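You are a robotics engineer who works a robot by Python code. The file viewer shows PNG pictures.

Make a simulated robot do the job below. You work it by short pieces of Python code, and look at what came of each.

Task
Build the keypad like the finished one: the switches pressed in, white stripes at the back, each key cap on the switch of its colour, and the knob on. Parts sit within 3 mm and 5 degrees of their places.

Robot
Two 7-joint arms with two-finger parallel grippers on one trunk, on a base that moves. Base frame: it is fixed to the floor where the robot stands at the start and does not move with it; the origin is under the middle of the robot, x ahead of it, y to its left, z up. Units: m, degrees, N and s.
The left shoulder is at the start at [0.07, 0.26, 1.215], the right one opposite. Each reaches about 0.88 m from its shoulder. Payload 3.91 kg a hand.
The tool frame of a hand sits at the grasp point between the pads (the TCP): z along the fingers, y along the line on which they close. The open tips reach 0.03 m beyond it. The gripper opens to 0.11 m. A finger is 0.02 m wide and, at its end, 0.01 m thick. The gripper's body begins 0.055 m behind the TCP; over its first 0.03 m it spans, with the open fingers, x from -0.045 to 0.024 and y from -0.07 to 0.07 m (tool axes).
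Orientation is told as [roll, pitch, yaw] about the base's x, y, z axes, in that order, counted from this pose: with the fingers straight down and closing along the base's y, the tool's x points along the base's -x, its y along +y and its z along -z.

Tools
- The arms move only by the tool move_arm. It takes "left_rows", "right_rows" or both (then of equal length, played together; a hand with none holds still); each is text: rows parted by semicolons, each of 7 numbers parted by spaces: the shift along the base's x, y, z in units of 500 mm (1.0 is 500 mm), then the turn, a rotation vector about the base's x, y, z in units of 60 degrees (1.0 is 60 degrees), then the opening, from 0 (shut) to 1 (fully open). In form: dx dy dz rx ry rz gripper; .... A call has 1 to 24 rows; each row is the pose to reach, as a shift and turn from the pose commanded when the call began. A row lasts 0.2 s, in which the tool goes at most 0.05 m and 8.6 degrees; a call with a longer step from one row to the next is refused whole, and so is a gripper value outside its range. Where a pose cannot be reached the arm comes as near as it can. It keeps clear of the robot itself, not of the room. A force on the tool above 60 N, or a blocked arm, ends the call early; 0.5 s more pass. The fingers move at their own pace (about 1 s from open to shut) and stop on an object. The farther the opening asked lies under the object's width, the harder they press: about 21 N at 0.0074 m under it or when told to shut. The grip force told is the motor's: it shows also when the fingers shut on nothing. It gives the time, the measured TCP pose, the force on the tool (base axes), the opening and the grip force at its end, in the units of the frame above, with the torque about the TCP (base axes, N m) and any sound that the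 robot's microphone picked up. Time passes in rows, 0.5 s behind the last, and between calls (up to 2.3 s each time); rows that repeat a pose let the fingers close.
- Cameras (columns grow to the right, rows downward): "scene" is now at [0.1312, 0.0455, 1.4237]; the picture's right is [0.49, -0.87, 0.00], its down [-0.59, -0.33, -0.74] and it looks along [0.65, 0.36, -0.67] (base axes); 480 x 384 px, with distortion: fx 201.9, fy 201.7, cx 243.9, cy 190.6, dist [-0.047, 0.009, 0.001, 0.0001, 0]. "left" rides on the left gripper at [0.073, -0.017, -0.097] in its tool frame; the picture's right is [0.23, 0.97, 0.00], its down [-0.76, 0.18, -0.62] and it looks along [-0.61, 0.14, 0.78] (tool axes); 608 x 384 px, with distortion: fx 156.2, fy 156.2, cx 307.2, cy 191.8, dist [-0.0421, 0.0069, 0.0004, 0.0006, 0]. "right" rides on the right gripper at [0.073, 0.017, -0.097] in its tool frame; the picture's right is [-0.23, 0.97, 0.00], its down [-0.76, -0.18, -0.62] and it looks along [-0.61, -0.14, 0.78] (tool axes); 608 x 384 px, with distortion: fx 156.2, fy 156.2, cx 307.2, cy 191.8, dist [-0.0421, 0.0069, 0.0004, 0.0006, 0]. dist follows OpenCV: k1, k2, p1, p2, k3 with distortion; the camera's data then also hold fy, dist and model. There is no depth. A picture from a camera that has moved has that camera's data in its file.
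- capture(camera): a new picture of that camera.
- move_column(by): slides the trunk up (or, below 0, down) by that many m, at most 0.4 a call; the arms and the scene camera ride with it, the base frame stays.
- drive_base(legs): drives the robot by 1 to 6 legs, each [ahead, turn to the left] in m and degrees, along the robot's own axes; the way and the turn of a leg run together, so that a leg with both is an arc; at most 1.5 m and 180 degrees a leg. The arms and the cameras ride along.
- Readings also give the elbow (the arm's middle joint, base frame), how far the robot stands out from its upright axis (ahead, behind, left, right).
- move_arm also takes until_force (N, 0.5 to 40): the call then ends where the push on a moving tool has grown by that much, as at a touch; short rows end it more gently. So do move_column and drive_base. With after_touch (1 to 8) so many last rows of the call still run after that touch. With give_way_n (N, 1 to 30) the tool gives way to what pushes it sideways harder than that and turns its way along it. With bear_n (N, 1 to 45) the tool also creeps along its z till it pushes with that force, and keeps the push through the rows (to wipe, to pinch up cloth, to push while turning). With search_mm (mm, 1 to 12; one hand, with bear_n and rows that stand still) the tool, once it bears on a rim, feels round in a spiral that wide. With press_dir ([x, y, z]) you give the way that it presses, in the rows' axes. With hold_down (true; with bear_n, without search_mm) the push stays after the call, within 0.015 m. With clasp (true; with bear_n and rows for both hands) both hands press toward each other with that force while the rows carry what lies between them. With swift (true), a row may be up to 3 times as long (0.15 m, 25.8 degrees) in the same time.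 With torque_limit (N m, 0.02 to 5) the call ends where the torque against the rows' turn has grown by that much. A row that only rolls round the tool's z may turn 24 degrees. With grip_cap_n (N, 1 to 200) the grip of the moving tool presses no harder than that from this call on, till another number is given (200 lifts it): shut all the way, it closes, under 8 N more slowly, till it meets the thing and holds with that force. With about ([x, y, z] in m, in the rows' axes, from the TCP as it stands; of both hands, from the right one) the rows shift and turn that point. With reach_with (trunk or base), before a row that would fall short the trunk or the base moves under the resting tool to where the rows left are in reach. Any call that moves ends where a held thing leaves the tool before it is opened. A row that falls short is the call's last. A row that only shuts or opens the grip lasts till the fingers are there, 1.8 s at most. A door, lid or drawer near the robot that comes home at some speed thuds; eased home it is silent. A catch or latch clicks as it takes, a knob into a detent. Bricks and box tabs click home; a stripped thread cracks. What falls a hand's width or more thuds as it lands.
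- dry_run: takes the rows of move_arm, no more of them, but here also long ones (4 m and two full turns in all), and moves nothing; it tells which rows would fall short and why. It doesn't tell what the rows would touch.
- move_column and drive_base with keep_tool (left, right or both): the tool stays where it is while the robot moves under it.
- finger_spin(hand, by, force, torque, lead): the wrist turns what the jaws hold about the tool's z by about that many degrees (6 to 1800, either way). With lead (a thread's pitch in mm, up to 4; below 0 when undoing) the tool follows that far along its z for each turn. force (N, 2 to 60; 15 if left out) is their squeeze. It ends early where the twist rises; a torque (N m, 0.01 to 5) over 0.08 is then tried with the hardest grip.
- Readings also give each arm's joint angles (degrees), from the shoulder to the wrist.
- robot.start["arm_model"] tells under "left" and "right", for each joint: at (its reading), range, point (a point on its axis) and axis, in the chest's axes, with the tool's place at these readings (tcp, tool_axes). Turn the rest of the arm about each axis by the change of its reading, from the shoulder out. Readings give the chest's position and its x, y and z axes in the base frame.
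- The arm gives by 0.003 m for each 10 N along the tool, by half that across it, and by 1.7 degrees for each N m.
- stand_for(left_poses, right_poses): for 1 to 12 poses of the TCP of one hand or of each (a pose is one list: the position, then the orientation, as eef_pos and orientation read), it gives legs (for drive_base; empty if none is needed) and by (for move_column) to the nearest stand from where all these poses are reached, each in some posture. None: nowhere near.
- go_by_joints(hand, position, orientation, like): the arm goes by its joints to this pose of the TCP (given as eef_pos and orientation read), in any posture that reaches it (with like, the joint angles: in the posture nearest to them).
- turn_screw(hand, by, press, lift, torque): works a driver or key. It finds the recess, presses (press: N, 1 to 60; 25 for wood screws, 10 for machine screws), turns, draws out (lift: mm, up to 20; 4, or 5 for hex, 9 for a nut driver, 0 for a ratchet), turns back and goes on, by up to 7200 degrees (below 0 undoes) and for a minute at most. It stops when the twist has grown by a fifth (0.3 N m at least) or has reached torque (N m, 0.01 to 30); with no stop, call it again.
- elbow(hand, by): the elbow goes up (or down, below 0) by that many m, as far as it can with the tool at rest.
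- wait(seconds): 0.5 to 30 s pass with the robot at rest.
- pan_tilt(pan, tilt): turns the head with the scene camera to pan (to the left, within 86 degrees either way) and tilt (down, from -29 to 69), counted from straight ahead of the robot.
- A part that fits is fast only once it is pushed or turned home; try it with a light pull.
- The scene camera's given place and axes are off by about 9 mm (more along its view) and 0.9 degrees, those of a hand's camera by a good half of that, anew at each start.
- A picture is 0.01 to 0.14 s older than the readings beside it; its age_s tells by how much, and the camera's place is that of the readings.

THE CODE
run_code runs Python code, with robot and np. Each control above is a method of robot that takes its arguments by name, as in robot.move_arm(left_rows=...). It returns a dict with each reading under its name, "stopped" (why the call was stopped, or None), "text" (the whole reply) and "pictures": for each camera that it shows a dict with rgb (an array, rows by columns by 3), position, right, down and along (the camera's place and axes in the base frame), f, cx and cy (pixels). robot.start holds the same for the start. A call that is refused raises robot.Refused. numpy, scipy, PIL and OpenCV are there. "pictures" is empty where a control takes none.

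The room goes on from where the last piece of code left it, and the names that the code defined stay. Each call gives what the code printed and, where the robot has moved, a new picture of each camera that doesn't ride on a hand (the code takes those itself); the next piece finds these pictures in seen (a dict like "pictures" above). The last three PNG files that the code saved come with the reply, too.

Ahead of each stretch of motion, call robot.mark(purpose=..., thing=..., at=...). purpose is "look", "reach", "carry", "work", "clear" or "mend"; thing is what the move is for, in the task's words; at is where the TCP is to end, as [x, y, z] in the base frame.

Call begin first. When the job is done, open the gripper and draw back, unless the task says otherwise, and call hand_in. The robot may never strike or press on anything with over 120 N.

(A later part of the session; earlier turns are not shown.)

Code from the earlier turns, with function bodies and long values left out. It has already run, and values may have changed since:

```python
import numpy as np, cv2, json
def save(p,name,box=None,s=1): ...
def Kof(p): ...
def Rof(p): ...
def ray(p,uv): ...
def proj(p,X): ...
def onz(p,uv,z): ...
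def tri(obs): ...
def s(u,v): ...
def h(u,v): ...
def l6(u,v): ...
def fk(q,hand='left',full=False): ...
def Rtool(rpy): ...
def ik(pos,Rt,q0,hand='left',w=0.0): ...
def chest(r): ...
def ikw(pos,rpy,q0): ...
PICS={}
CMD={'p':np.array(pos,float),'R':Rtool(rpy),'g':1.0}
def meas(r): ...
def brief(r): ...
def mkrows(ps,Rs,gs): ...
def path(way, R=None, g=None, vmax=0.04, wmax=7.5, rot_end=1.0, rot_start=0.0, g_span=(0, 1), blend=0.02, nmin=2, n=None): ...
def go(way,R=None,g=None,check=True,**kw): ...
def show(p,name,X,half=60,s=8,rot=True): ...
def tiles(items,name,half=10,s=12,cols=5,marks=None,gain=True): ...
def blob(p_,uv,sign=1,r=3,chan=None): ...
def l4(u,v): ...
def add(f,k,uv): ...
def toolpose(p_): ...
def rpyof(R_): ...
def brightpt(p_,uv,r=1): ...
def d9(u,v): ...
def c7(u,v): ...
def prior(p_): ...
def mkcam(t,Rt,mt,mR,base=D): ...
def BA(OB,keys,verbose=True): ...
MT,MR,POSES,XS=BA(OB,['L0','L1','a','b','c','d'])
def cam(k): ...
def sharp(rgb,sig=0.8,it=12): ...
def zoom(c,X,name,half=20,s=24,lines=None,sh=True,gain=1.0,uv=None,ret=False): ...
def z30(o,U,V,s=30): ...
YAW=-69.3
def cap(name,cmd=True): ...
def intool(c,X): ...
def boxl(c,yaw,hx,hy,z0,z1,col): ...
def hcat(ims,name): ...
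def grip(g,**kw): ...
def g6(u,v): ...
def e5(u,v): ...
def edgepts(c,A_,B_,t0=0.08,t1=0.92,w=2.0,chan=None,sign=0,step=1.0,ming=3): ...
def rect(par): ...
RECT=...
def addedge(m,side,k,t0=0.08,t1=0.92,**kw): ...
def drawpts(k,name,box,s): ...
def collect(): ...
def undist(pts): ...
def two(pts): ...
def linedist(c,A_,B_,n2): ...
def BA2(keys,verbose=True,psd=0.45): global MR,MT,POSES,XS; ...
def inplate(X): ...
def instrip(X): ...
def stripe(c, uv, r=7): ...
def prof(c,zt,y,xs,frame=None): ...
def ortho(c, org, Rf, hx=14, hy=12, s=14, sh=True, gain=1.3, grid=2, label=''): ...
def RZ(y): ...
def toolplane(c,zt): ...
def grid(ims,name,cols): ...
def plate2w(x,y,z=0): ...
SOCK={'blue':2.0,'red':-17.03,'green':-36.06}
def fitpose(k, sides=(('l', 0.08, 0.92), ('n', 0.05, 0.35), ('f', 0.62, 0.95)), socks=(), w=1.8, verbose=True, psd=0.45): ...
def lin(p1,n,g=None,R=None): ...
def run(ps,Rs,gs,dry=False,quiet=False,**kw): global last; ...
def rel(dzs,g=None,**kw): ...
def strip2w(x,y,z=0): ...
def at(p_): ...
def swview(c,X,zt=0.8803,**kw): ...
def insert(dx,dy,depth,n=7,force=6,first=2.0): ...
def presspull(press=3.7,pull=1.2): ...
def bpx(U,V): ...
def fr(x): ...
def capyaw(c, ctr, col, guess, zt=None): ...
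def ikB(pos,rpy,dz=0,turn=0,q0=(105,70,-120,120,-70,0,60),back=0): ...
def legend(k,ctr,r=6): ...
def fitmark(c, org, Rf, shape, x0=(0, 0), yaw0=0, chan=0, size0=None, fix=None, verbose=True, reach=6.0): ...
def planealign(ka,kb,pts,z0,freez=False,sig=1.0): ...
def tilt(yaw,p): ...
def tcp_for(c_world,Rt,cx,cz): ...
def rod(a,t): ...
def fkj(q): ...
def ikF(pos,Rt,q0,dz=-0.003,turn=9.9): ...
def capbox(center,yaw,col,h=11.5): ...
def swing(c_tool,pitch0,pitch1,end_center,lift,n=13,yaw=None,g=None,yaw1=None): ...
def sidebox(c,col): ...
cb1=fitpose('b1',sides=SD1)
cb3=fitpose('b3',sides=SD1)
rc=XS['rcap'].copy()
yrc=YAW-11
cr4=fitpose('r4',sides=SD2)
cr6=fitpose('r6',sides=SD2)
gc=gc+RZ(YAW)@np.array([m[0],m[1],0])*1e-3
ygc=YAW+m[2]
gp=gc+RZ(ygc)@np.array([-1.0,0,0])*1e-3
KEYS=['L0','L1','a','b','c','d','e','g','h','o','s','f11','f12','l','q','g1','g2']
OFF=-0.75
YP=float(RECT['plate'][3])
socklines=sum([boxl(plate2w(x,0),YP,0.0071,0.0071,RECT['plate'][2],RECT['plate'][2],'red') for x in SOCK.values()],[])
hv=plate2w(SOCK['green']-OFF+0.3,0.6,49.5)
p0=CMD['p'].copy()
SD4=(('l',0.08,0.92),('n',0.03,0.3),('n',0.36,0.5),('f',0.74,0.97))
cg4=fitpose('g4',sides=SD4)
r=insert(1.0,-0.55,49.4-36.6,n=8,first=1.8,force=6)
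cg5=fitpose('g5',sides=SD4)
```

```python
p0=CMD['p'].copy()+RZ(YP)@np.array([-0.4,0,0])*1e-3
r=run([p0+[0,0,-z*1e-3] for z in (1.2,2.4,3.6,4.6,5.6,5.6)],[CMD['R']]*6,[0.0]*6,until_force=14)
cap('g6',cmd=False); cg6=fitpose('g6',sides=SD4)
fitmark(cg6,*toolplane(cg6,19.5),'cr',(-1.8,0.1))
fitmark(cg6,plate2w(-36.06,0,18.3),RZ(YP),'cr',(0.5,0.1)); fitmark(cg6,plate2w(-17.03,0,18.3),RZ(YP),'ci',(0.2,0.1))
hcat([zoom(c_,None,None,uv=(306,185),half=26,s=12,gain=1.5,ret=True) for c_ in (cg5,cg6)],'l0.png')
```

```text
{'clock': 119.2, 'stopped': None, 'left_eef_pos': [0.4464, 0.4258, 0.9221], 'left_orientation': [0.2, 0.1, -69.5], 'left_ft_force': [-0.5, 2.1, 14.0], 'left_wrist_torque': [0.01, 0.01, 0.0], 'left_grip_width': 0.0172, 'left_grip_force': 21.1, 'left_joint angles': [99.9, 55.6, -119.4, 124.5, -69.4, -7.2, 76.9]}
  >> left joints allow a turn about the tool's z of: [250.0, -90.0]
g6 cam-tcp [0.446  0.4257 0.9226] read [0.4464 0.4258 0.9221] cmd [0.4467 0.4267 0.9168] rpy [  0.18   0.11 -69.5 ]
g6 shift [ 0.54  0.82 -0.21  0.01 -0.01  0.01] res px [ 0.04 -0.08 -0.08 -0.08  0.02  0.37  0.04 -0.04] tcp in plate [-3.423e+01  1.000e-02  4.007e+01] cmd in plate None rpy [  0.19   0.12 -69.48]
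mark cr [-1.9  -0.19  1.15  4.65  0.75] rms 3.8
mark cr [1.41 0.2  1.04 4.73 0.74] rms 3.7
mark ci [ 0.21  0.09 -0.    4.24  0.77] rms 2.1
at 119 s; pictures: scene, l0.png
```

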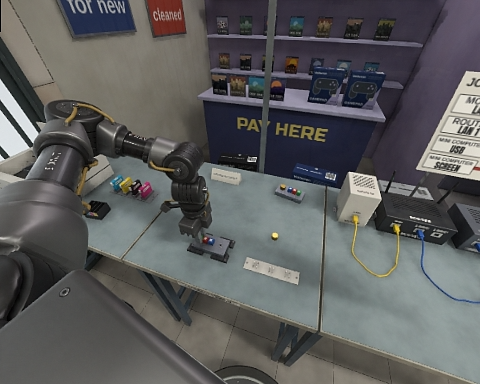

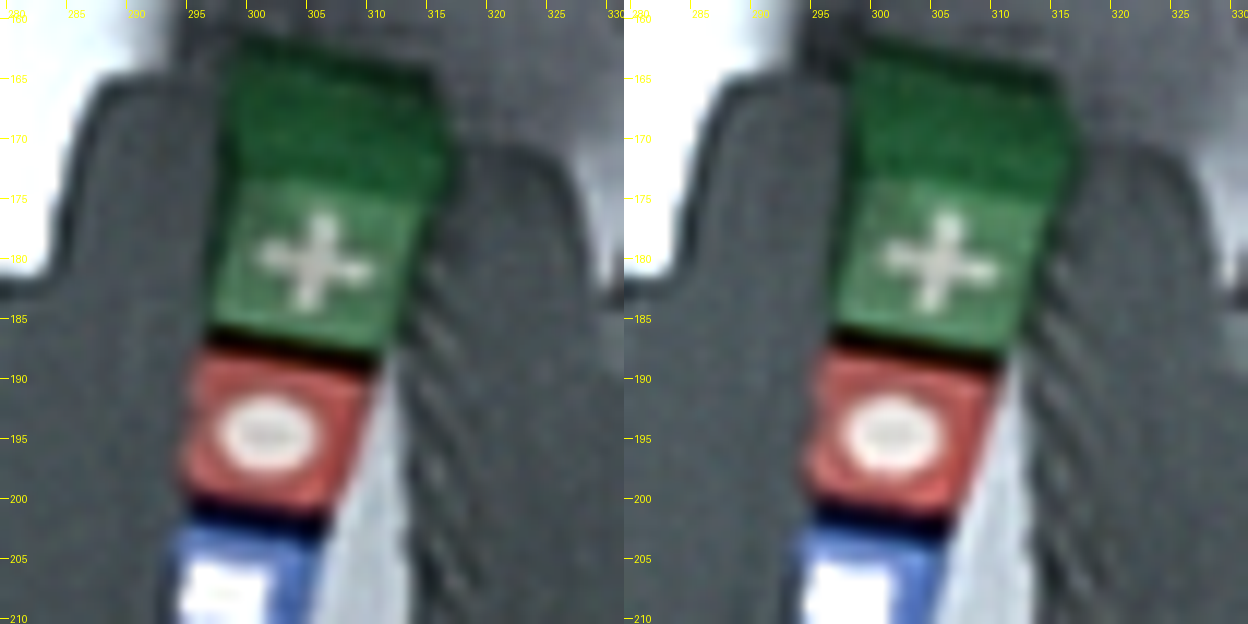

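```python
grid([ortho(c_,*toolplane(c_,z_),hx=22,hy=13,s=16,label=nm,gain=1.9) for nm,c_,z_ in (('g4',cg4,19.5),('g6',cg6,19.5),('r4',cr4,17),('r6',cr6,17),('b1',cb1,19),('b3',cb3,19))],'t0.png',2)
for nm,c_,z_ in (('g4',cg4,19.5),('g6',cg6,19.5),('r4',cr4,17),('r6',cr6,17)):
    xs=np.arange(-12,24,1.0)[::-1]
    P_=np.mean([prof(c_,z_,y,xs) for y in (-6,-5,5,6)],0)
    print(nm,' '.join('%d:%d'%(-x,v) for x,v in zip(xs,P_[:,1 if nm[0]=='g' else 0])))
```

```text
g4 -23:62 -22:60 -21:57 -20:59 -19:59 -18:61 -17:63 -16:62 -15:56 -14:54 -13:54 -12:53 -11:53 -10:52 -9:51 -8:54 -7:61 -6:64 -5:65 -4:66 -3:68 -2:72 -1:74 0:73 1:73 2:73 3:73 4:73 5:71 6:72 7:76 8:82 9:90 10:96 11:97 12:95
g6 -23:61 -22:60 -21:56 -20:51 -19:43 -18:44 -17:46 -16:47 -15:49 -14:52 -13:56 -12:59 -11:59 -10:58 -9:63 -8:71 -7:74 -6:74 -5:76 -4:76 -3:78 -2:81 -1:81 0:80 1:81 2:82 3:83 4:77 5:58 6:30 7:18 8:33 9:51 10:58 11:59 12:61
r4 -23:45 -22:51 -21:55 -20:58 -19:59 -18:60 -17:63 -16:67 -15:64 -14:60 -13:62 -12:66 -11:69 -10:69 -9:68 -8:67 -7:71 -6:83 -5:91 -4:91 -3:88 -2:89 -1:90 0:91 1:91 2:92 3:94 4:97 5:97 6:93 7:88 8:88 9:87 10:83 11:80 12:79
r6 -23:27 -22:26 -21:25 -20:25 -19:24 -18:24 -17:25 -16:26 -15:30 -14:33 -13:39 -12:44 -11:48 -10:51 -9:52 -8:52 -7:60 -6:74 -5:82 -4:82 -3:80 -2:80 -1:82 0:83 1:82 2:83 3:85 4:88 5:90 6:88 7:72 8:45 9:21 10:9 11:12 12:27
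at 119 s; pictures: t0.png
```

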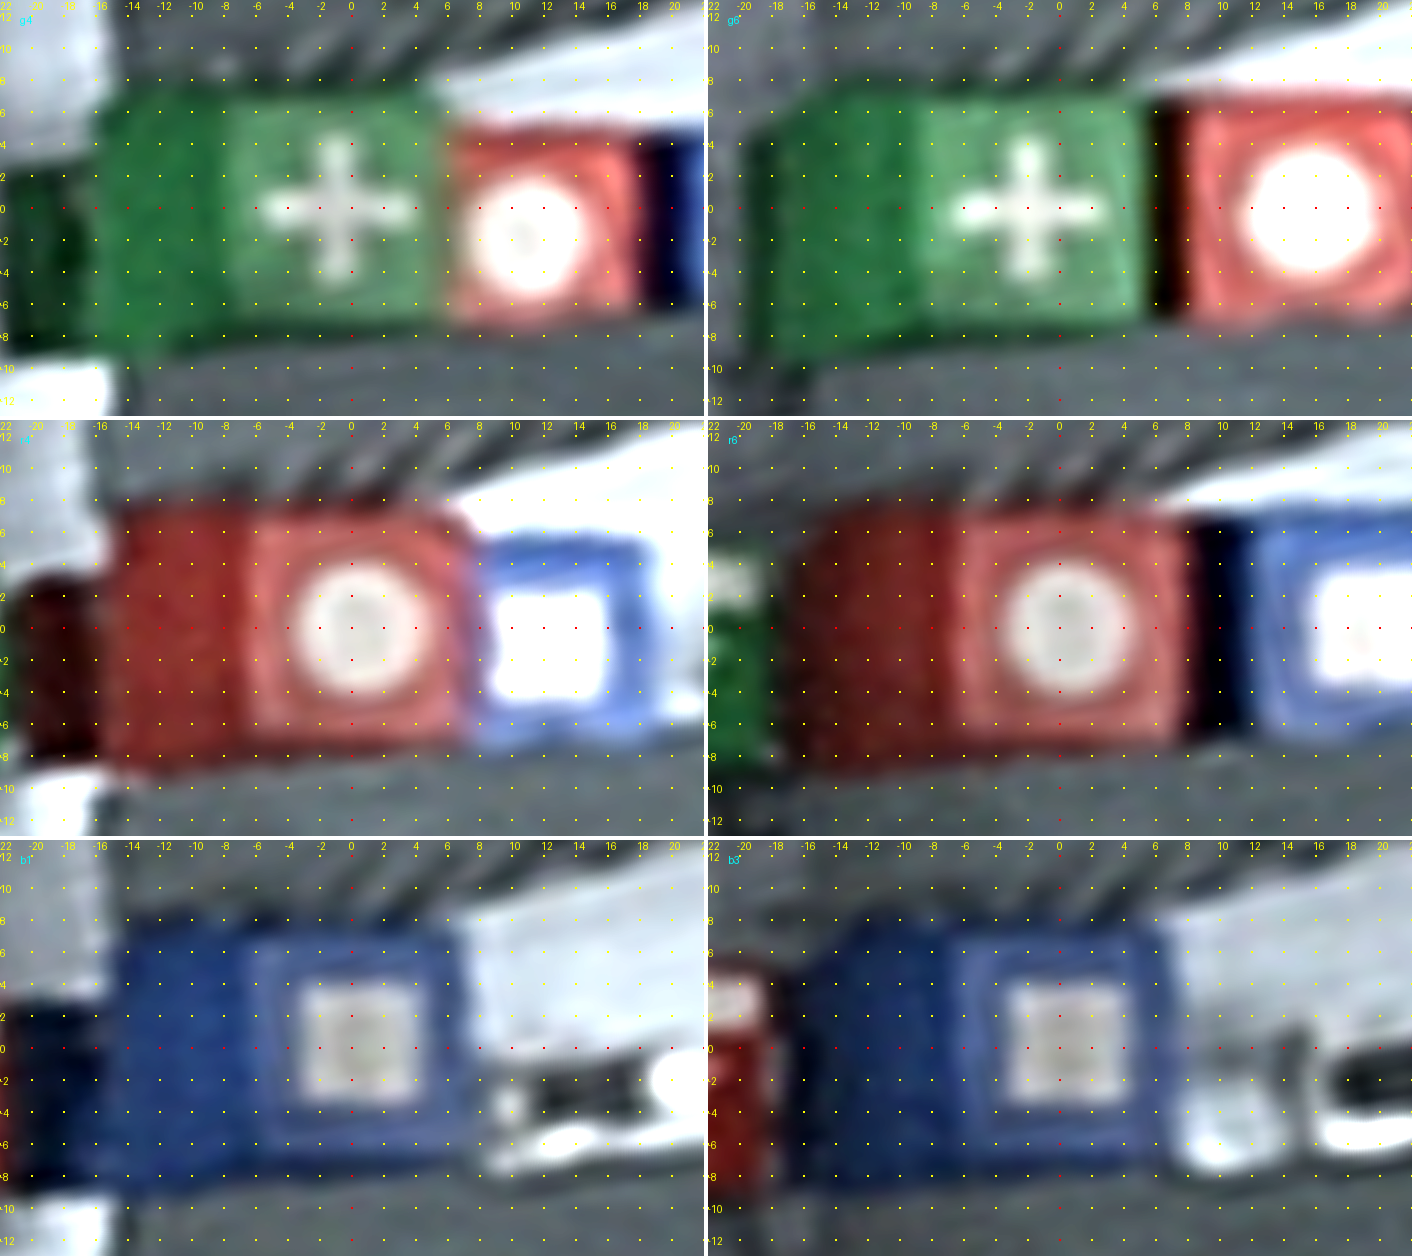

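```python
robot.mark(purpose='mend',thing='green key cap: grip it clear of the red one',at=at(plate2w(-37.4,0,40)))
p0=CMD['p'].copy(); p1=p0+[0,0,0.0046]; p2=p1+RZ(YP)@np.array([-3.0,0,0])*1e-3
r=run([p1,p1,(p1+p2)/2,p2],[CMD['R']]*4,[0.0,0.22,0.22,0.22])
cap('g7',cmd=False); cg7=fitpose('g7',sides=(('l',0.08,0.92),('n',0.03,0.3),('f',0.8,0.97)))
fitmark(cg7,plate2w(-36.06,0,18.3),RZ(YP),'cr',(0.5,0.1)); fitmark(cg7,plate2w(-17.03,0,18.3),RZ(YP),'ci',(0.2,0.1))
hcat([zoom(c_,None,None,uv=(306,185),half=26,s=12,gain=1.5,ret=True) for c_ in (cg6,cg7)],'l0.png')
```

```text
{'clock': 120.4, 'stopped': None, 'left_eef_pos': [0.4446, 0.4281, 0.9209], 'left_orientation': [0.1, 0.2, -69.5], 'left_ft_force': [0.3, 0.6, 1.0], 'left_wrist_torque': [0.0, -0.02, 0.0], 'left_grip_width': 0.0241, 'left_grip_force': 0.0, 'left_joint angles': [99.9, 56.1, -119.4, 124.7, -69.5, -7.4, 76.6]}
  >> left joints allow a turn about the tool's z of: [250.0, -90.0]
g7 cam-tcp [0.4448 0.4302 0.9201] read [0.4446 0.4281 0.9209] cmd [0.4456 0.4295 0.9214] rpy [  0.12   0.18 -69.53]
g7 shift [ 0.51 -0.06  0.34  0.   -0.01 -0.01] res px [ 0.03 -0.01 -0.02 -0.01  0.11 -0.21] tcp in plate [-37.14  -0.53  38.78] cmd in plate None rpy [  0.13   0.18 -69.54]
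mark cr [1.37 0.27 1.18 4.66 0.63] rms 2.0
mark ci [ 0.43  0.07 -0.    4.19  0.79] rms 1.6
at 120 s; pictures: scene, l0.png
```

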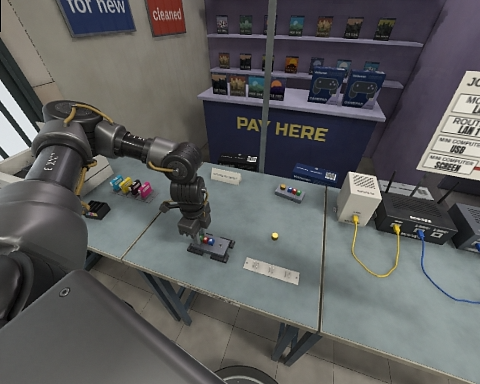

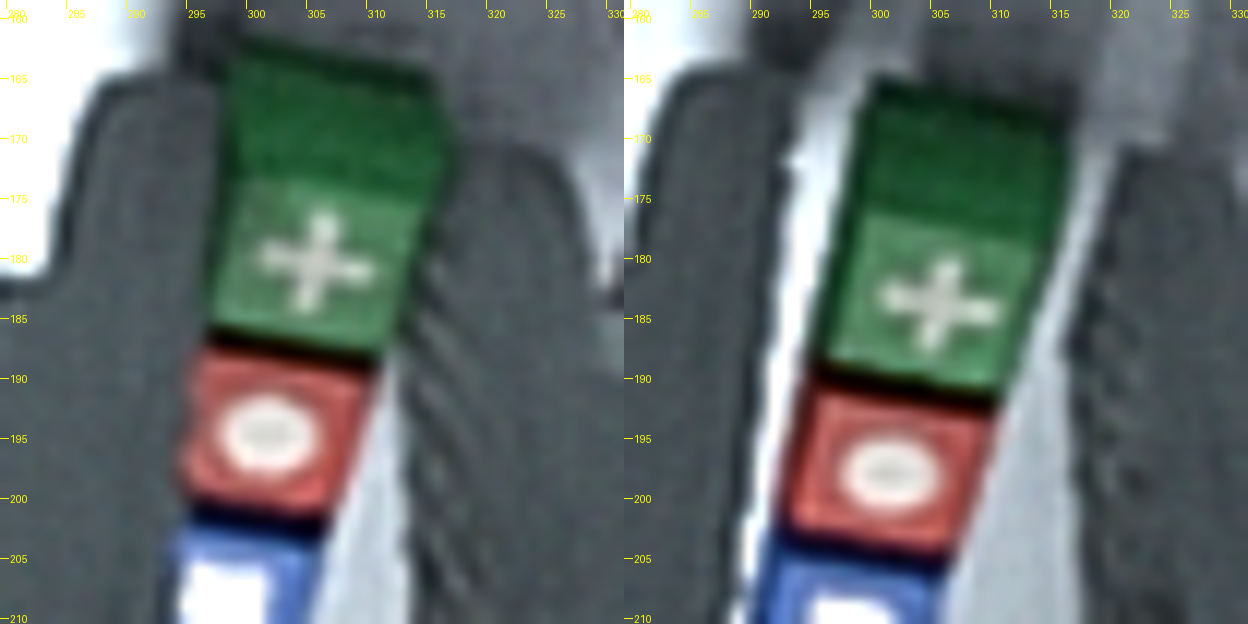

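```python
robot.mark(purpose='work',thing='green key cap',at=at(plate2w(-37.4,0,37.5)))
p1=CMD['p']+RZ(YP)@np.array([-0.2,0.5,0.4])*1e-3
r=run([p1,p1],[CMD['R']]*2,[0.22,0.0])
cap('g8',cmd=False); cg8=fitpose('g8',sides=SD4)
fitmark(cg8,plate2w(-36.06,0,18.3),RZ(YP),'cr',(0.5,0.1))
r=rel([-1.5,-3,-4.2,-5.2,-5.2],until_force=14)
cap('g9',cmd=False); cg9=fitpose('g9',sides=SD4)
fitmark(cg9,plate2w(-36.06,0,18.3),RZ(YP),'cr',(0.5,0.1)); fitmark(cg9,plate2w(-17.03,0,18.3),RZ(YP),'ci',(0.2,0.1))
hcat([zoom(c_,None,None,uv=(306,185),half=26,s=12,gain=1.5,ret=True) for c_ in (cg8,cg9)],'l0.png')
```

```text
{'clock': 121.1, 'stopped': None, 'left_eef_pos': [0.4451, 0.4279, 0.9208], 'left_orientation': [0.1, 0.2, -69.5], 'left_ft_force': [-0.9, 0.5, -0.4], 'left_wrist_torque': [0.0, -0.03, 0.01], 'left_grip_width': 0.0172, 'left_grip_force': 21.1, 'left_joint angles': [99.9, 56.0, -119.4, 124.7, -69.4, -7.4, 76.6]}
  >> left joints allow a turn about the tool's z of: [250.0, -90.0]
g8 cam-tcp [0.4452 0.43   0.92  ] read [0.4451 0.4279 0.9208] cmd [0.446  0.4299 0.9218] rpy [  0.13   0.18 -69.53]
g8 shift [ 0.46  0.22  0.05  0.01 -0.    0.03] res px [-0.01  0.   -0.2  -0.17  0.15  0.38  0.05 -0.09] tcp in plate [-37.07  -0.12  38.4 ] cmd in plate None rpy [  0.14   0.19 -69.5 ]
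mark cr [ 1.06  0.05 -0.03  4.75  0.64] rms 2.2
{'clock': 122.3, 'stopped': None, 'left_eef_pos': [0.445, 0.4301, 0.9201], 'left_orientation': [0.2, 0.2, -69.5], 'left_ft_force': [-0.5, 0.7, 7.9], 'left_wrist_torque': [0.03, 0.03, -0.01], 'left_grip_width': 0.0172, 'left_grip_force': 20.6, 'left_joint angles': [99.6, 56.0, -119.4, 124.4, -69.3, -7.6, 76.4]}
  >> left joints allow a turn about the tool's z of: [250.0, -90.0]
  >> heard: snap
g9 cam-tcp [0.4447 0.4295 0.9188] read [0.445  0.4301 0.9201] cmd [0.446  0.4299 0.9166] rpy [  0.21   0.15 -69.52]
g9 shift [ 0.81 -0.37  0.03  0.   -0.01  0.02] res px [ 0.04  0.02 -0.04 -0.16  0.08  0.36  0.11 -0.06] tcp in plate [-37.31   0.04  37.42] cmd in plate None rpy [  0.21   0.15 -69.5 ]
mark cr [ 0.17  0.11 -0.28  4.75  0.65] rms 2.6
mark ci [ 0.58  0.08 -0.    4.28  0.86] rms 3.3
at 122 s; pictures: scene, l0.png
```

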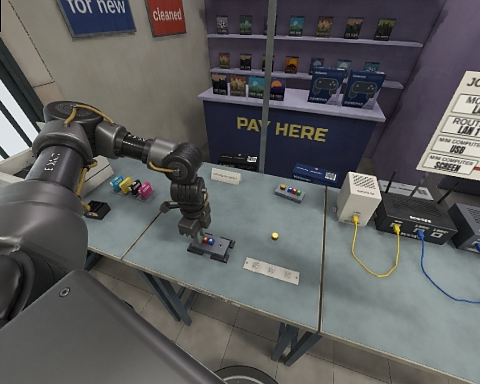

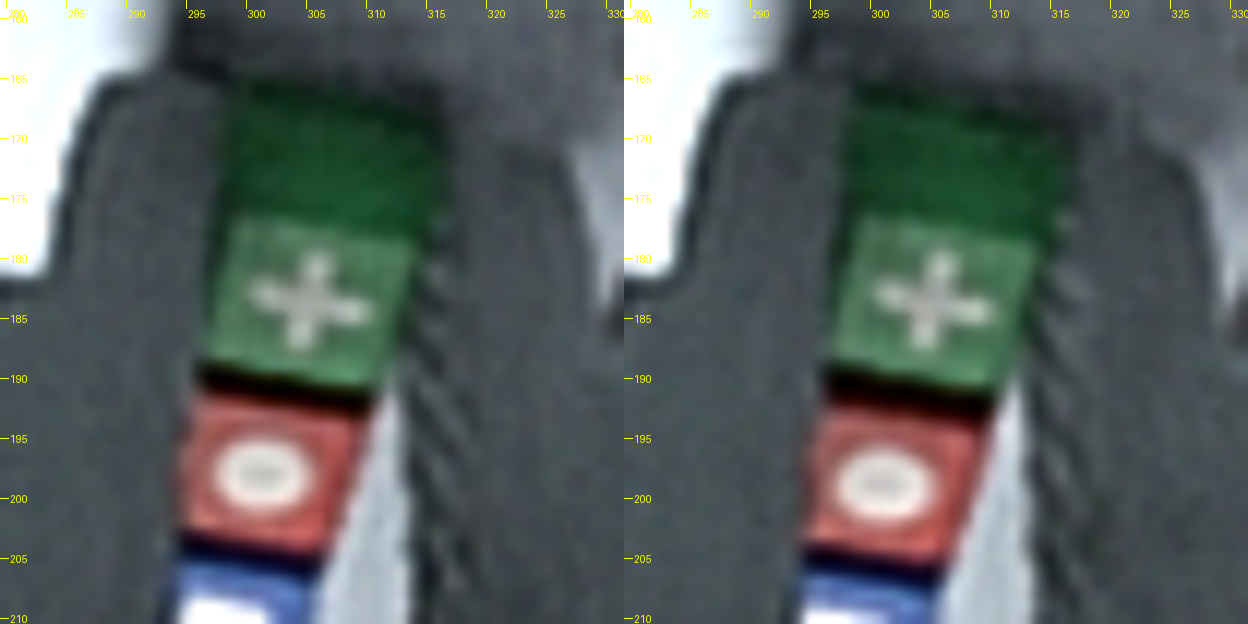

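```python
r=rel([2.2,4.2,4.2])
cap('g10',cmd=False); c_=fitpose('g10',sides=SD4); fitmark(c_,plate2w(-36.06,0,18.3),RZ(YP),'cr',(0.5,0.1))
kn=np.array([0.6225,0.249,0.876])
grid([ortho(cam(k),kn,RZ(YAW),hx=24,hy=24,s=8,label=k,grid=4) for k in ('L1','c','d','e','l','q')],'t0.png',3)
hcat([zoom(cam(k),plate2w(35,0,8),None,half=14,s=14,ret=True,gain=1.1) for k in ('c','f11','f12')],'t1.png')
```

```text
{'clock': 123.0, 'stopped': None, 'left_eef_pos': [0.4449, 0.4305, 0.9202], 'left_orientation': [0.1, 0.0, -69.5], 'left_ft_force': [0.8, -1.6, 0.6], 'left_wrist_torque': [-0.08, -0.04, 0.03], 'left_grip_width': 0.0172, 'left_grip_force': 21.1, 'left_joint angles': [99.7, 56.2, -119.3, 124.5, -69.3, -7.5, 76.3]}
  >> left joints allow a turn about the tool's z of: [250.0, -90.0]
g10 cam-tcp [0.4456 0.4292 0.9195] read [0.4449 0.4305 0.9202] cmd [0.446  0.4299 0.9208] rpy [ 1.200e-01 -1.000e-02 -6.953e+01]
g10 shift [ 0.36 -0.33 -0.28 -0.   -0.    0.02] res px [ 0.05 -0.01 -0.03 -0.12  0.08  0.36  0.14 -0.01] tcp in plate [-3.737e+01  3.000e-02  3.749e+01] cmd in plate None rpy [ 1.200e-01 -1.000e-02 -6.951e+01]
mark cr [0.25 0.01 0.05 4.81 0.68] rms 2.4
at 123 s; pictures: scene, t0.png, t1.png
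```

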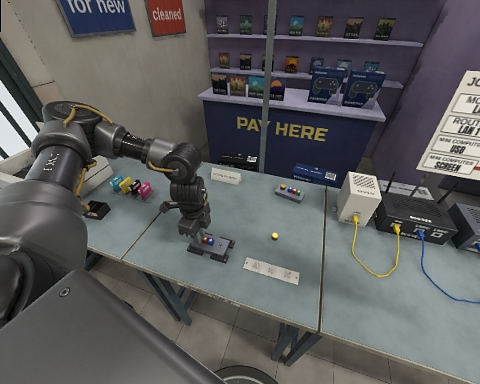

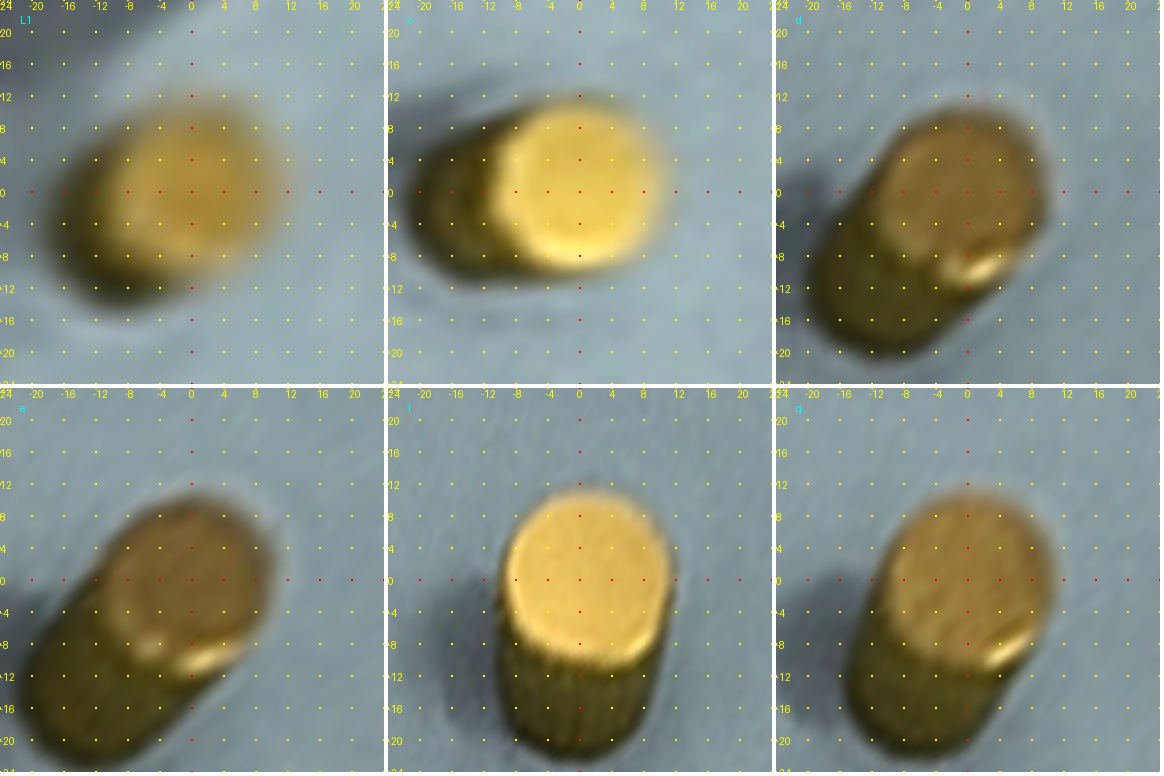

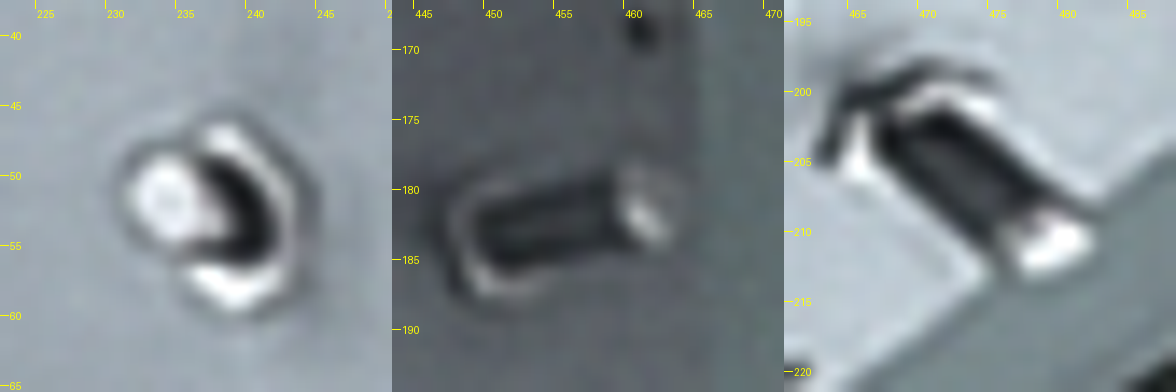

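```python
r=rel([1.2,1.2])
cap('g11',cmd=False); c_=fitpose('g11',sides=SD4); m=fitmark(c_,plate2w(-36.06,0,18.3),RZ(YP),'cr',(0.5,0.1))
assert r['left_ft_force'][2]<-1.2 and m[0]<0.7
robot.mark(purpose='clear',thing='green key cap',at=at(CMD['p']+[0,0,0.03]))
grip(0.27,quiet=True)
gp=kn.copy(); gp[2]=0.8935
robot.mark(purpose='reach',thing='knob',at=at(gp))
go([CMD['p']+[0,0,0.034],[gp[0],gp[1],0.948],[gp[0],gp[1],0.917]],Rtool([0,0,YP]),g=0.33,vmax=0.04,blend=0.02)
ck1=cap('k1')
hcat([ortho(ck1,kn,RZ(YP),hx=24,hy=16,s=14),zoom(ck1,kn,None,half=45,s=5,ret=True)],'t0.png')
```

```text
{'clock': 123.5, 'stopped': None, 'left_eef_pos': [0.445, 0.4307, 0.9202], 'left_orientation': [0.1, 0.1, -69.5], 'left_ft_force': [0.1, -1.6, 0.5], 'left_wrist_torque': [-0.05, -0.02, 0.0], 'left_grip_width': 0.0172, 'left_grip_force': 20.8, 'left_joint angles': [99.7, 56.1, -119.3, 124.5, -69.5, -7.4, 76.4]}
  >> left joints allow a turn about the tool's z of: [250.0, -90.0]
g11 cam-tcp [0.4453 0.43   0.9201] read [0.445  0.4307 0.9202] cmd [0.446  0.4299 0.922 ] rpy [  0.1    0.14 -69.49]
g11 shift [ 0.52 -0.77 -0.44 -0.   -0.    0.03] res px [ 0.04  0.04 -0.02 -0.08  0.09  0.42  0.17  0.05] tcp in plate [-37.45   0.08  37.64] cmd in plate None rpy [  0.1    0.13 -69.46]
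mark cr [ 0.21  0.09 -0.13  4.78  0.69] rms 2.2
Traceback (most recent call last):
  File "code87", line 4, in <module>
    assert r['left_ft_force'][2]<-1.2 and m[0]<0.7
           ^^^^^^^^^^^^^^^^^^^^^^^^^^^^^^^^^^^^^^^
AssertionError
at 124 s; pictures: scene
```

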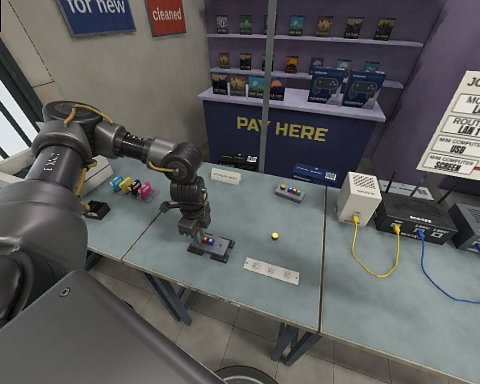

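```python
r=rel([1.5,1.5,1.5])
cap('g12',cmd=False); c_=fitpose('g12',sides=SD4); m=fitmark(c_,plate2w(-36.06,0,18.3),RZ(YP),'cr',(0.5,0.1)); fitmark(c_,plate2w(-17.03,0,18.3),RZ(YP),'ci',(0.2,0.1))
print(r['text'])
```

```text
{'clock': 124.2, 'stopped': None, 'left_eef_pos': [0.4458, 0.4297, 0.9239], 'left_orientation': [0.2, 0.2, -69.5], 'left_ft_force': [0.0, -0.4, -0.1], 'left_wrist_torque': [-0.03, -0.01, 0.01], 'left_grip_width': 0.0172, 'left_grip_force': 21.2, 'left_joint angles': [100.1, 56.1, -119.1, 124.7, -69.8, -7.1, 76.6]}
  >> left joints allow a turn about the tool's z of: [250.0, -90.0]
  >> heard: pop
g12 cam-tcp [0.4447 0.4292 0.9228] read [0.4458 0.4297 0.9239] cmd [0.446  0.4299 0.9235] rpy [  0.18   0.2  -69.51]
g12 shift [ 0.23 -0.06 -0.21  0.    0.    0.04] res px [-0.02  0.03 -0.2  -0.1   0.15  0.51  0.09 -0.01] tcp in plate [-37.32  -0.16  41.06] cmd in plate None rpy [  0.18   0.21 -69.47]
mark cr [ 2.73  0.35 -0.24  4.86  0.67] rms 2.0
mark ci [ 0.47 -0.07  0.    4.27  0.87] rms 2.5
clock: 124.2
left_eef_pos: [0.4458, 0.4297, 0.9239]
left_orientation: [0.2, 0.2, -69.5]
left_ft_force: [0.0, -0.4, -0.1]
left_mean force: [-0.06, 0.07, 0.02]
left_wrist_torque: [-0.03, -0.01, 0.01]
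left_grip_width: 0.0172
left_grip_force: 21.2
left_joint angles: [100.1, 56.1, -119.1, 124.7, -69.8, -7.1, 76.6]
left_elbow: [0.3161, 0.6, 1.2747]
right_eef_pos: [0.6181, -0.2839, 1.2078]
right_orientation: [0.1, 0.0, 9.8]
right_ft_force: [-0.1, 0.2, -0.2]
right_mean force: [0.21, 0.12, -0.27]
right_wrist_torque: [0.01, -0.02, -0.01]
right_grip_width: 0.1099
right_grip_force: 0.0
right_joint angles: [143.2, 45.6, -124.9, 111.3, -84.0, 34.6, 146.4]
right_elbow: [0.4473, -0.4609, 1.4632]
left joints allow a turn about the tool's z of: [250.0, -90.0]
trunk travel left (down, up): [-0.758, 0.182]
robot x, y, heading: [0.1137, 0.0045, 9.9]
stands out: [0.504, 0.284, 0.635, 0.593]
chest position: [0.1114, -0.0005, 1.2474]
chest axes: [[0.9852, 0.1713, 0.0], [-0.1713, 0.9852, 0.0], [0.0, 0.0, 1.0]]
head pan, tilt: [29.3, 42.3]
heard: pop
at 124 s; pictures: scene
```

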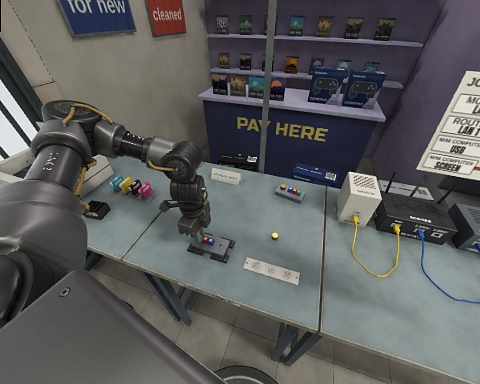

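```python
grid([ortho(cam(k),plate2w(-36.06,0,0),RZ(YP),hx=20,hy=13,s=16,label=k+' (plate plane)',gain=2.0) for k in ('g11','g12','g7','g4')],'t0.png',2)
hcat([zoom(cam(k),None,None,uv=(306,175),half=22,s=14,gain=2.0,ret=True) for k in ('g11','g12')],'l0.png')
```

```text
at 124 s; pictures: t0.png, l0.png
```

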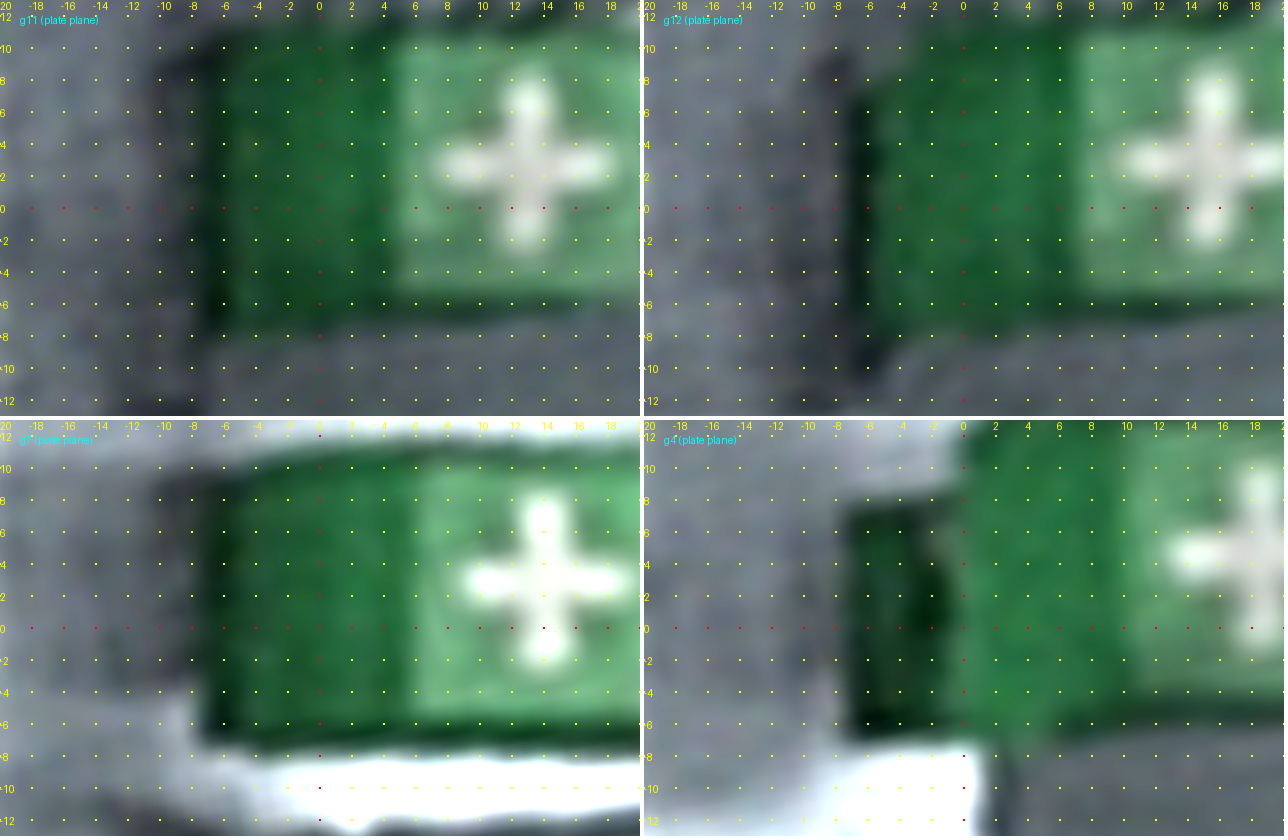

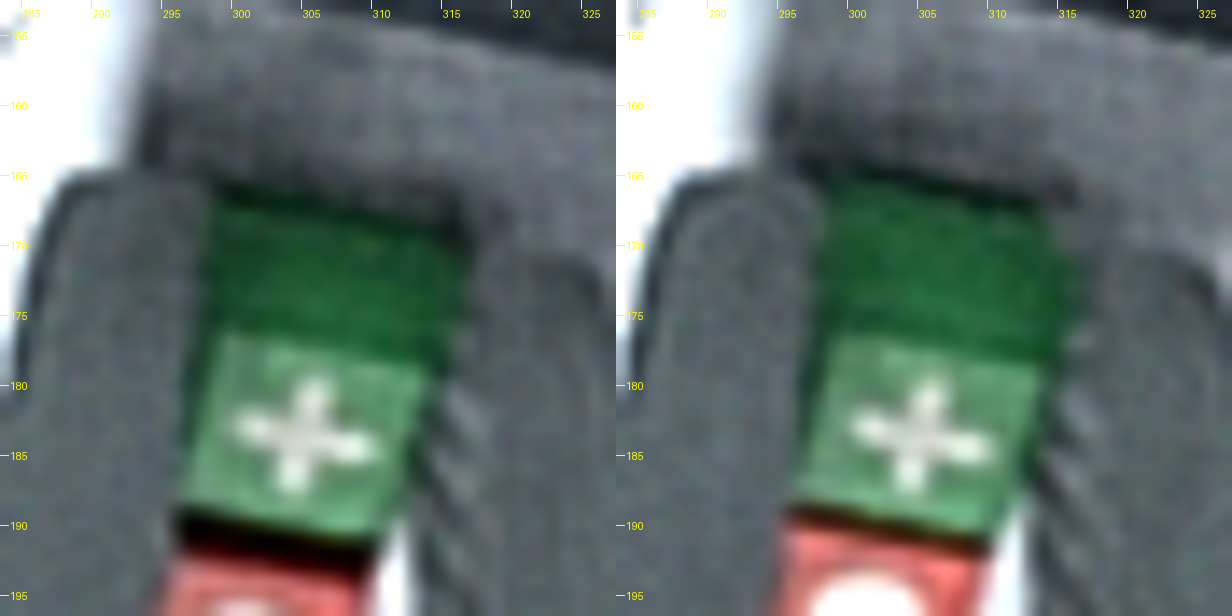

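```python
robot.mark(purpose='mend',thing='green key cap: press it home again',at=at(plate2w(-37.4,0,37.4)))
r=rel([-2,-4,-5.5,-6.8,-7.8,-7.8],until_force=15)
cap('g13',cmd=False); c_=fitpose('g13',sides=SD4); m=fitmark(c_,plate2w(-36.06,0,18.3),RZ(YP),'cr',(0.5,0.1)); fitmark(c_,plate2w(-17.03,0,18.3),RZ(YP),'ci',(0.2,0.1))
print(r.get('left_mean force'))
```

```text
{'clock': 125.6, 'stopped': None, 'left_eef_pos': [0.4446, 0.4299, 0.9194], 'left_orientation': [0.3, 0.2, -69.4], 'left_ft_force': [-0.6, 1.9, 10.8], 'left_wrist_torque': [0.03, -0.01, 0.01], 'left_grip_width': 0.0172, 'left_grip_force': 21.3, 'left_joint angles': [99.3, 56.0, -119.1, 124.2, -69.4, -7.7, 76.2]}
  >> left joints allow a turn about the tool's z of: [250.0, -90.0]
g13 cam-tcp [0.446  0.4297 0.9192] read [0.4446 0.4299 0.9194] cmd [0.446  0.4299 0.9157] rpy [  0.27   0.16 -69.47]
g13 shift [ 0.34 -0.43 -0.19 -0.   -0.    0.03] res px [ 0.02  0.04 -0.08 -0.1   0.08  0.46  0.09  0.02] tcp in plate [-3.724e+01 -3.000e-02  3.705e+01] cmd in plate None rpy [  0.27   0.16 -69.44]
mark cr [-0.01 -0.05 -0.27  4.72  0.69] rms 2.5
mark ci [ 0.53  0.03 -0.    4.25  0.83] rms 2.9
None
at 126 s; pictures: scene
```

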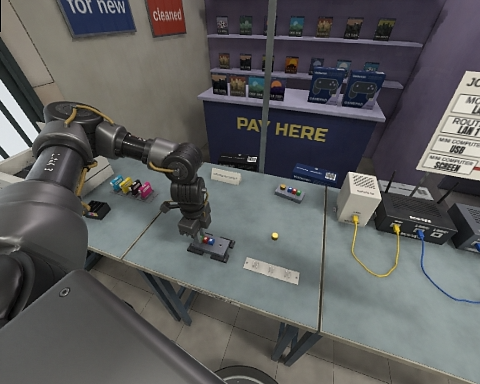

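```python
print(r['text'].split('\n')[-3:])
r=rel([1.8,3.6,3.6]); print(r.get('left_mean force'))
r=rel(list(np.arange(1,15)*0.25),until_force=1.5)
cap('g14',cmd=False); c_=fitpose('g14',sides=SD4); m=fitmark(c_,plate2w(-36.06,0,18.3),RZ(YP),'cr',(0.5,0.1)); fitmark(c_,plate2w(-17.03,0,18.3),RZ(YP),'ci',(0.2,0.1))
```

```text
['chest position: [0.1114, -0.0009, 1.2481]', 'chest axes: [[0.9852, 0.1712, 0.0007], [-0.1712, 0.9852, 0.0005], [-0.0006, -0.0006, 1.0]]', 'head pan, tilt: [29.3, 42.3]']
{'clock': 126.3, 'stopped': None, 'left_eef_pos': [0.4444, 0.4296, 0.9196], 'left_orientation': [0.2, 0.2, -69.5], 'left_ft_force': [0.5, 1.0, 0.4], 'left_wrist_torque': [0.07, -0.05, 0.0], 'left_grip_width': 0.0172, 'left_grip_force': 21.2, 'left_joint angles': [99.4, 56.1, -119.0, 124.6, -69.6, -7.7, 76.6]}
  >> left joints allow a turn about the tool's z of: [250.0, -90.0]
None
{'clock': 128.4, 'stopped': "stopped in row 8 (left hand): the force on the tool changed by as much as was asked; the commanded pose now lies on the row's line, as far along as the tool got", 'left_eef_pos': [0.4466, 0.43, 0.9205], 'left_orientation': [0.1, 0.2, -69.5], 'left_ft_force': [0.6, 1.4, 1.1], 'left_wrist_torque': [-0.01, 0.01, 0.01], 'left_grip_width': 0.0172, 'left_grip_force': 20.9, 'left_joint angles': [99.6, 56.1, -119.0, 124.5, -69.7, -7.4, 76.5]}
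  >> left joints allow a turn about the tool's z of: [250.0, -90.0]
  >> stopped in row 8 (left hand): the force on the tool changed by as much as was asked; the commanded pose now lies on the row's line, as far along as the tool got
g14 cam-tcp [0.4439 0.4289 0.9202] read [0.4466 0.43   0.9205] cmd [0.446  0.4299 0.9205] rpy [ 6.000e-02  1.200e-01 -6.953e+01]
g14 shift [ 0.41 -0.36  0.07  0.   -0.    0.03] res px [-0.01  0.06 -0.19 -0.16  0.18  0.41  0.08 -0.05] tcp in plate [-36.98  -0.07  38.33] cmd in plate None rpy [ 6.00e-02  1.20e-01 -6.95e+01]
mark cr [ 1.15  0.01 -0.36  4.78  0.68] rms 2.3
mark ci [ 0.44 -0.03  0.    4.25  0.88] rms 3.0
at 128 s; pictures: scene
```

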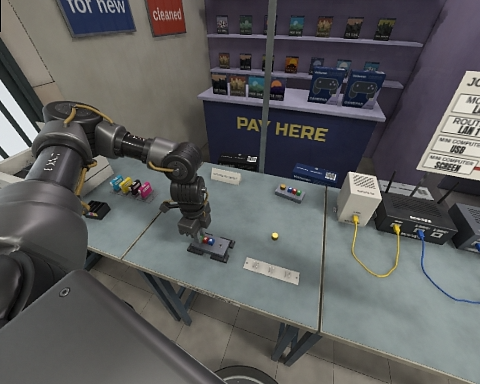

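```python
robot.mark(purpose='mend',thing='green key cap: put it on afresh',at=at(plate2w(-37.3,0,37.4)))
r=rel([2.5,6,8.5])
cap('g15'); c_=fitpose('g15',sides=SD4); m=fitmark(c_,*toolplane(c_,18.7),'cr',(1.2,0.1))
for k in ('g8','g9','g11','g12','g13','g14'): print(k,fitmark(cam(k),*toolplane(cam(k),18.7),'cr',(1.2,0.1),verbose=False).round(2),inplate(cam(k)['tcp']))
hcat([zoom(cam(k),None,None,uv=(306,178),half=24,s=13,gain=1.8,ret=True) for k in ('g4','g15')],'l0.png')
```

```text
{'clock': 129.5, 'stopped': None, 'left_eef_pos': [0.4476, 0.4303, 0.9285], 'left_orientation': [0.1, 0.1, -69.5], 'left_ft_force': [0.1, -0.2, 0.3], 'left_wrist_torque': [0.02, 0.02, -0.01], 'left_grip_width': 0.0172, 'left_grip_force': 21.5, 'left_joint angles': [100.7, 56.4, -118.5, 125.0, -70.6, -6.3, 76.7]}
  >> left joints allow a turn about the tool's z of: [250.0, -90.0]
g15 cam-tcp [0.445  0.4297 0.9282] read [0.4476 0.4303 0.9285] cmd [0.446  0.4299 0.929 ] rpy [  0.1    0.12 -69.5 ]
g15 shift [-0.36 -0.16 -0.27  0.    0.01  0.03] res px [ 0.02 -0.01 -0.25 -0.07  0.11  0.42  0.08  0.02] tcp in plate [-37.57   0.32  46.24] cmd in plate [-37.61   0.55  46.93] rpy [  0.09   0.12 -69.47]
mark cr [ 1.21 -0.07 -0.1   4.75  0.69] rms 2.2
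g8 [ 1.17 -0.07  0.08  4.72  0.65] [-37.07  -0.12  38.4 ]
g9 [ 1.18 -0.06 -0.09  4.73  0.65] [-37.31   0.04  37.42]
g11 [ 1.19 -0.1  -0.02  4.76  0.7 ] [-37.45   0.08  37.64]
g12 [ 1.23 -0.11 -0.05  4.72  0.68] [-37.32  -0.16  41.06]
g13 [ 1.18 -0.11 -0.11  4.73  0.7 ] [-3.724e+01 -3.000e-02  3.705e+01]
g14 [ 1.19 -0.12 -0.25  4.74  0.68] [-36.98  -0.07  38.33]
at 130 s; pictures: scene, l0.png
```

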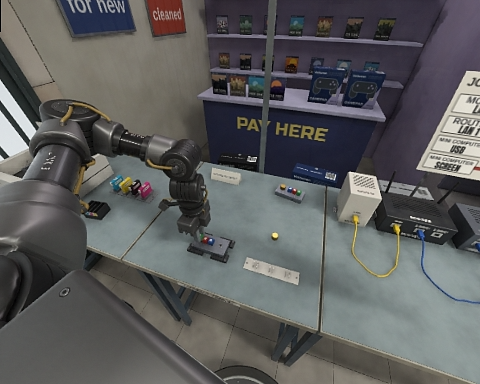

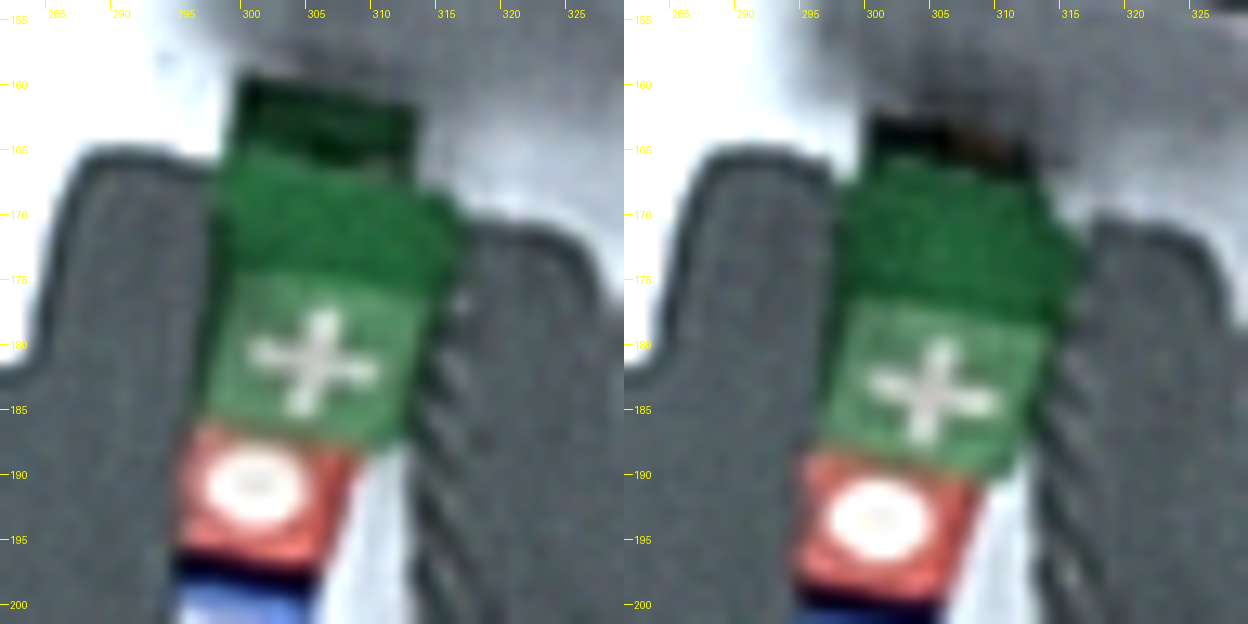

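```python
grid([ortho(cam(k),plate2w(-36.06,0,0),RZ(YP),hx=20,hy=13,s=16,label=k+' (plate plane)',gain=2.4) for k in ('g4','g15','s','g12')],'t0.png',2)
grid([ortho(cam(k),*toolplane(cam(k),18.7),hx=22,hy=13,s=15,label=k,gain=2.2) for k in ('g11','g12','g13','g15')],'t1.png',2)
S6=robot.capture(camera='scene')['pictures']['scene']; save(S6,'s0.png',(180,215,240,265),16)
```

```text
at 130 s; pictures: t0.png, t1.png, s0.png
```

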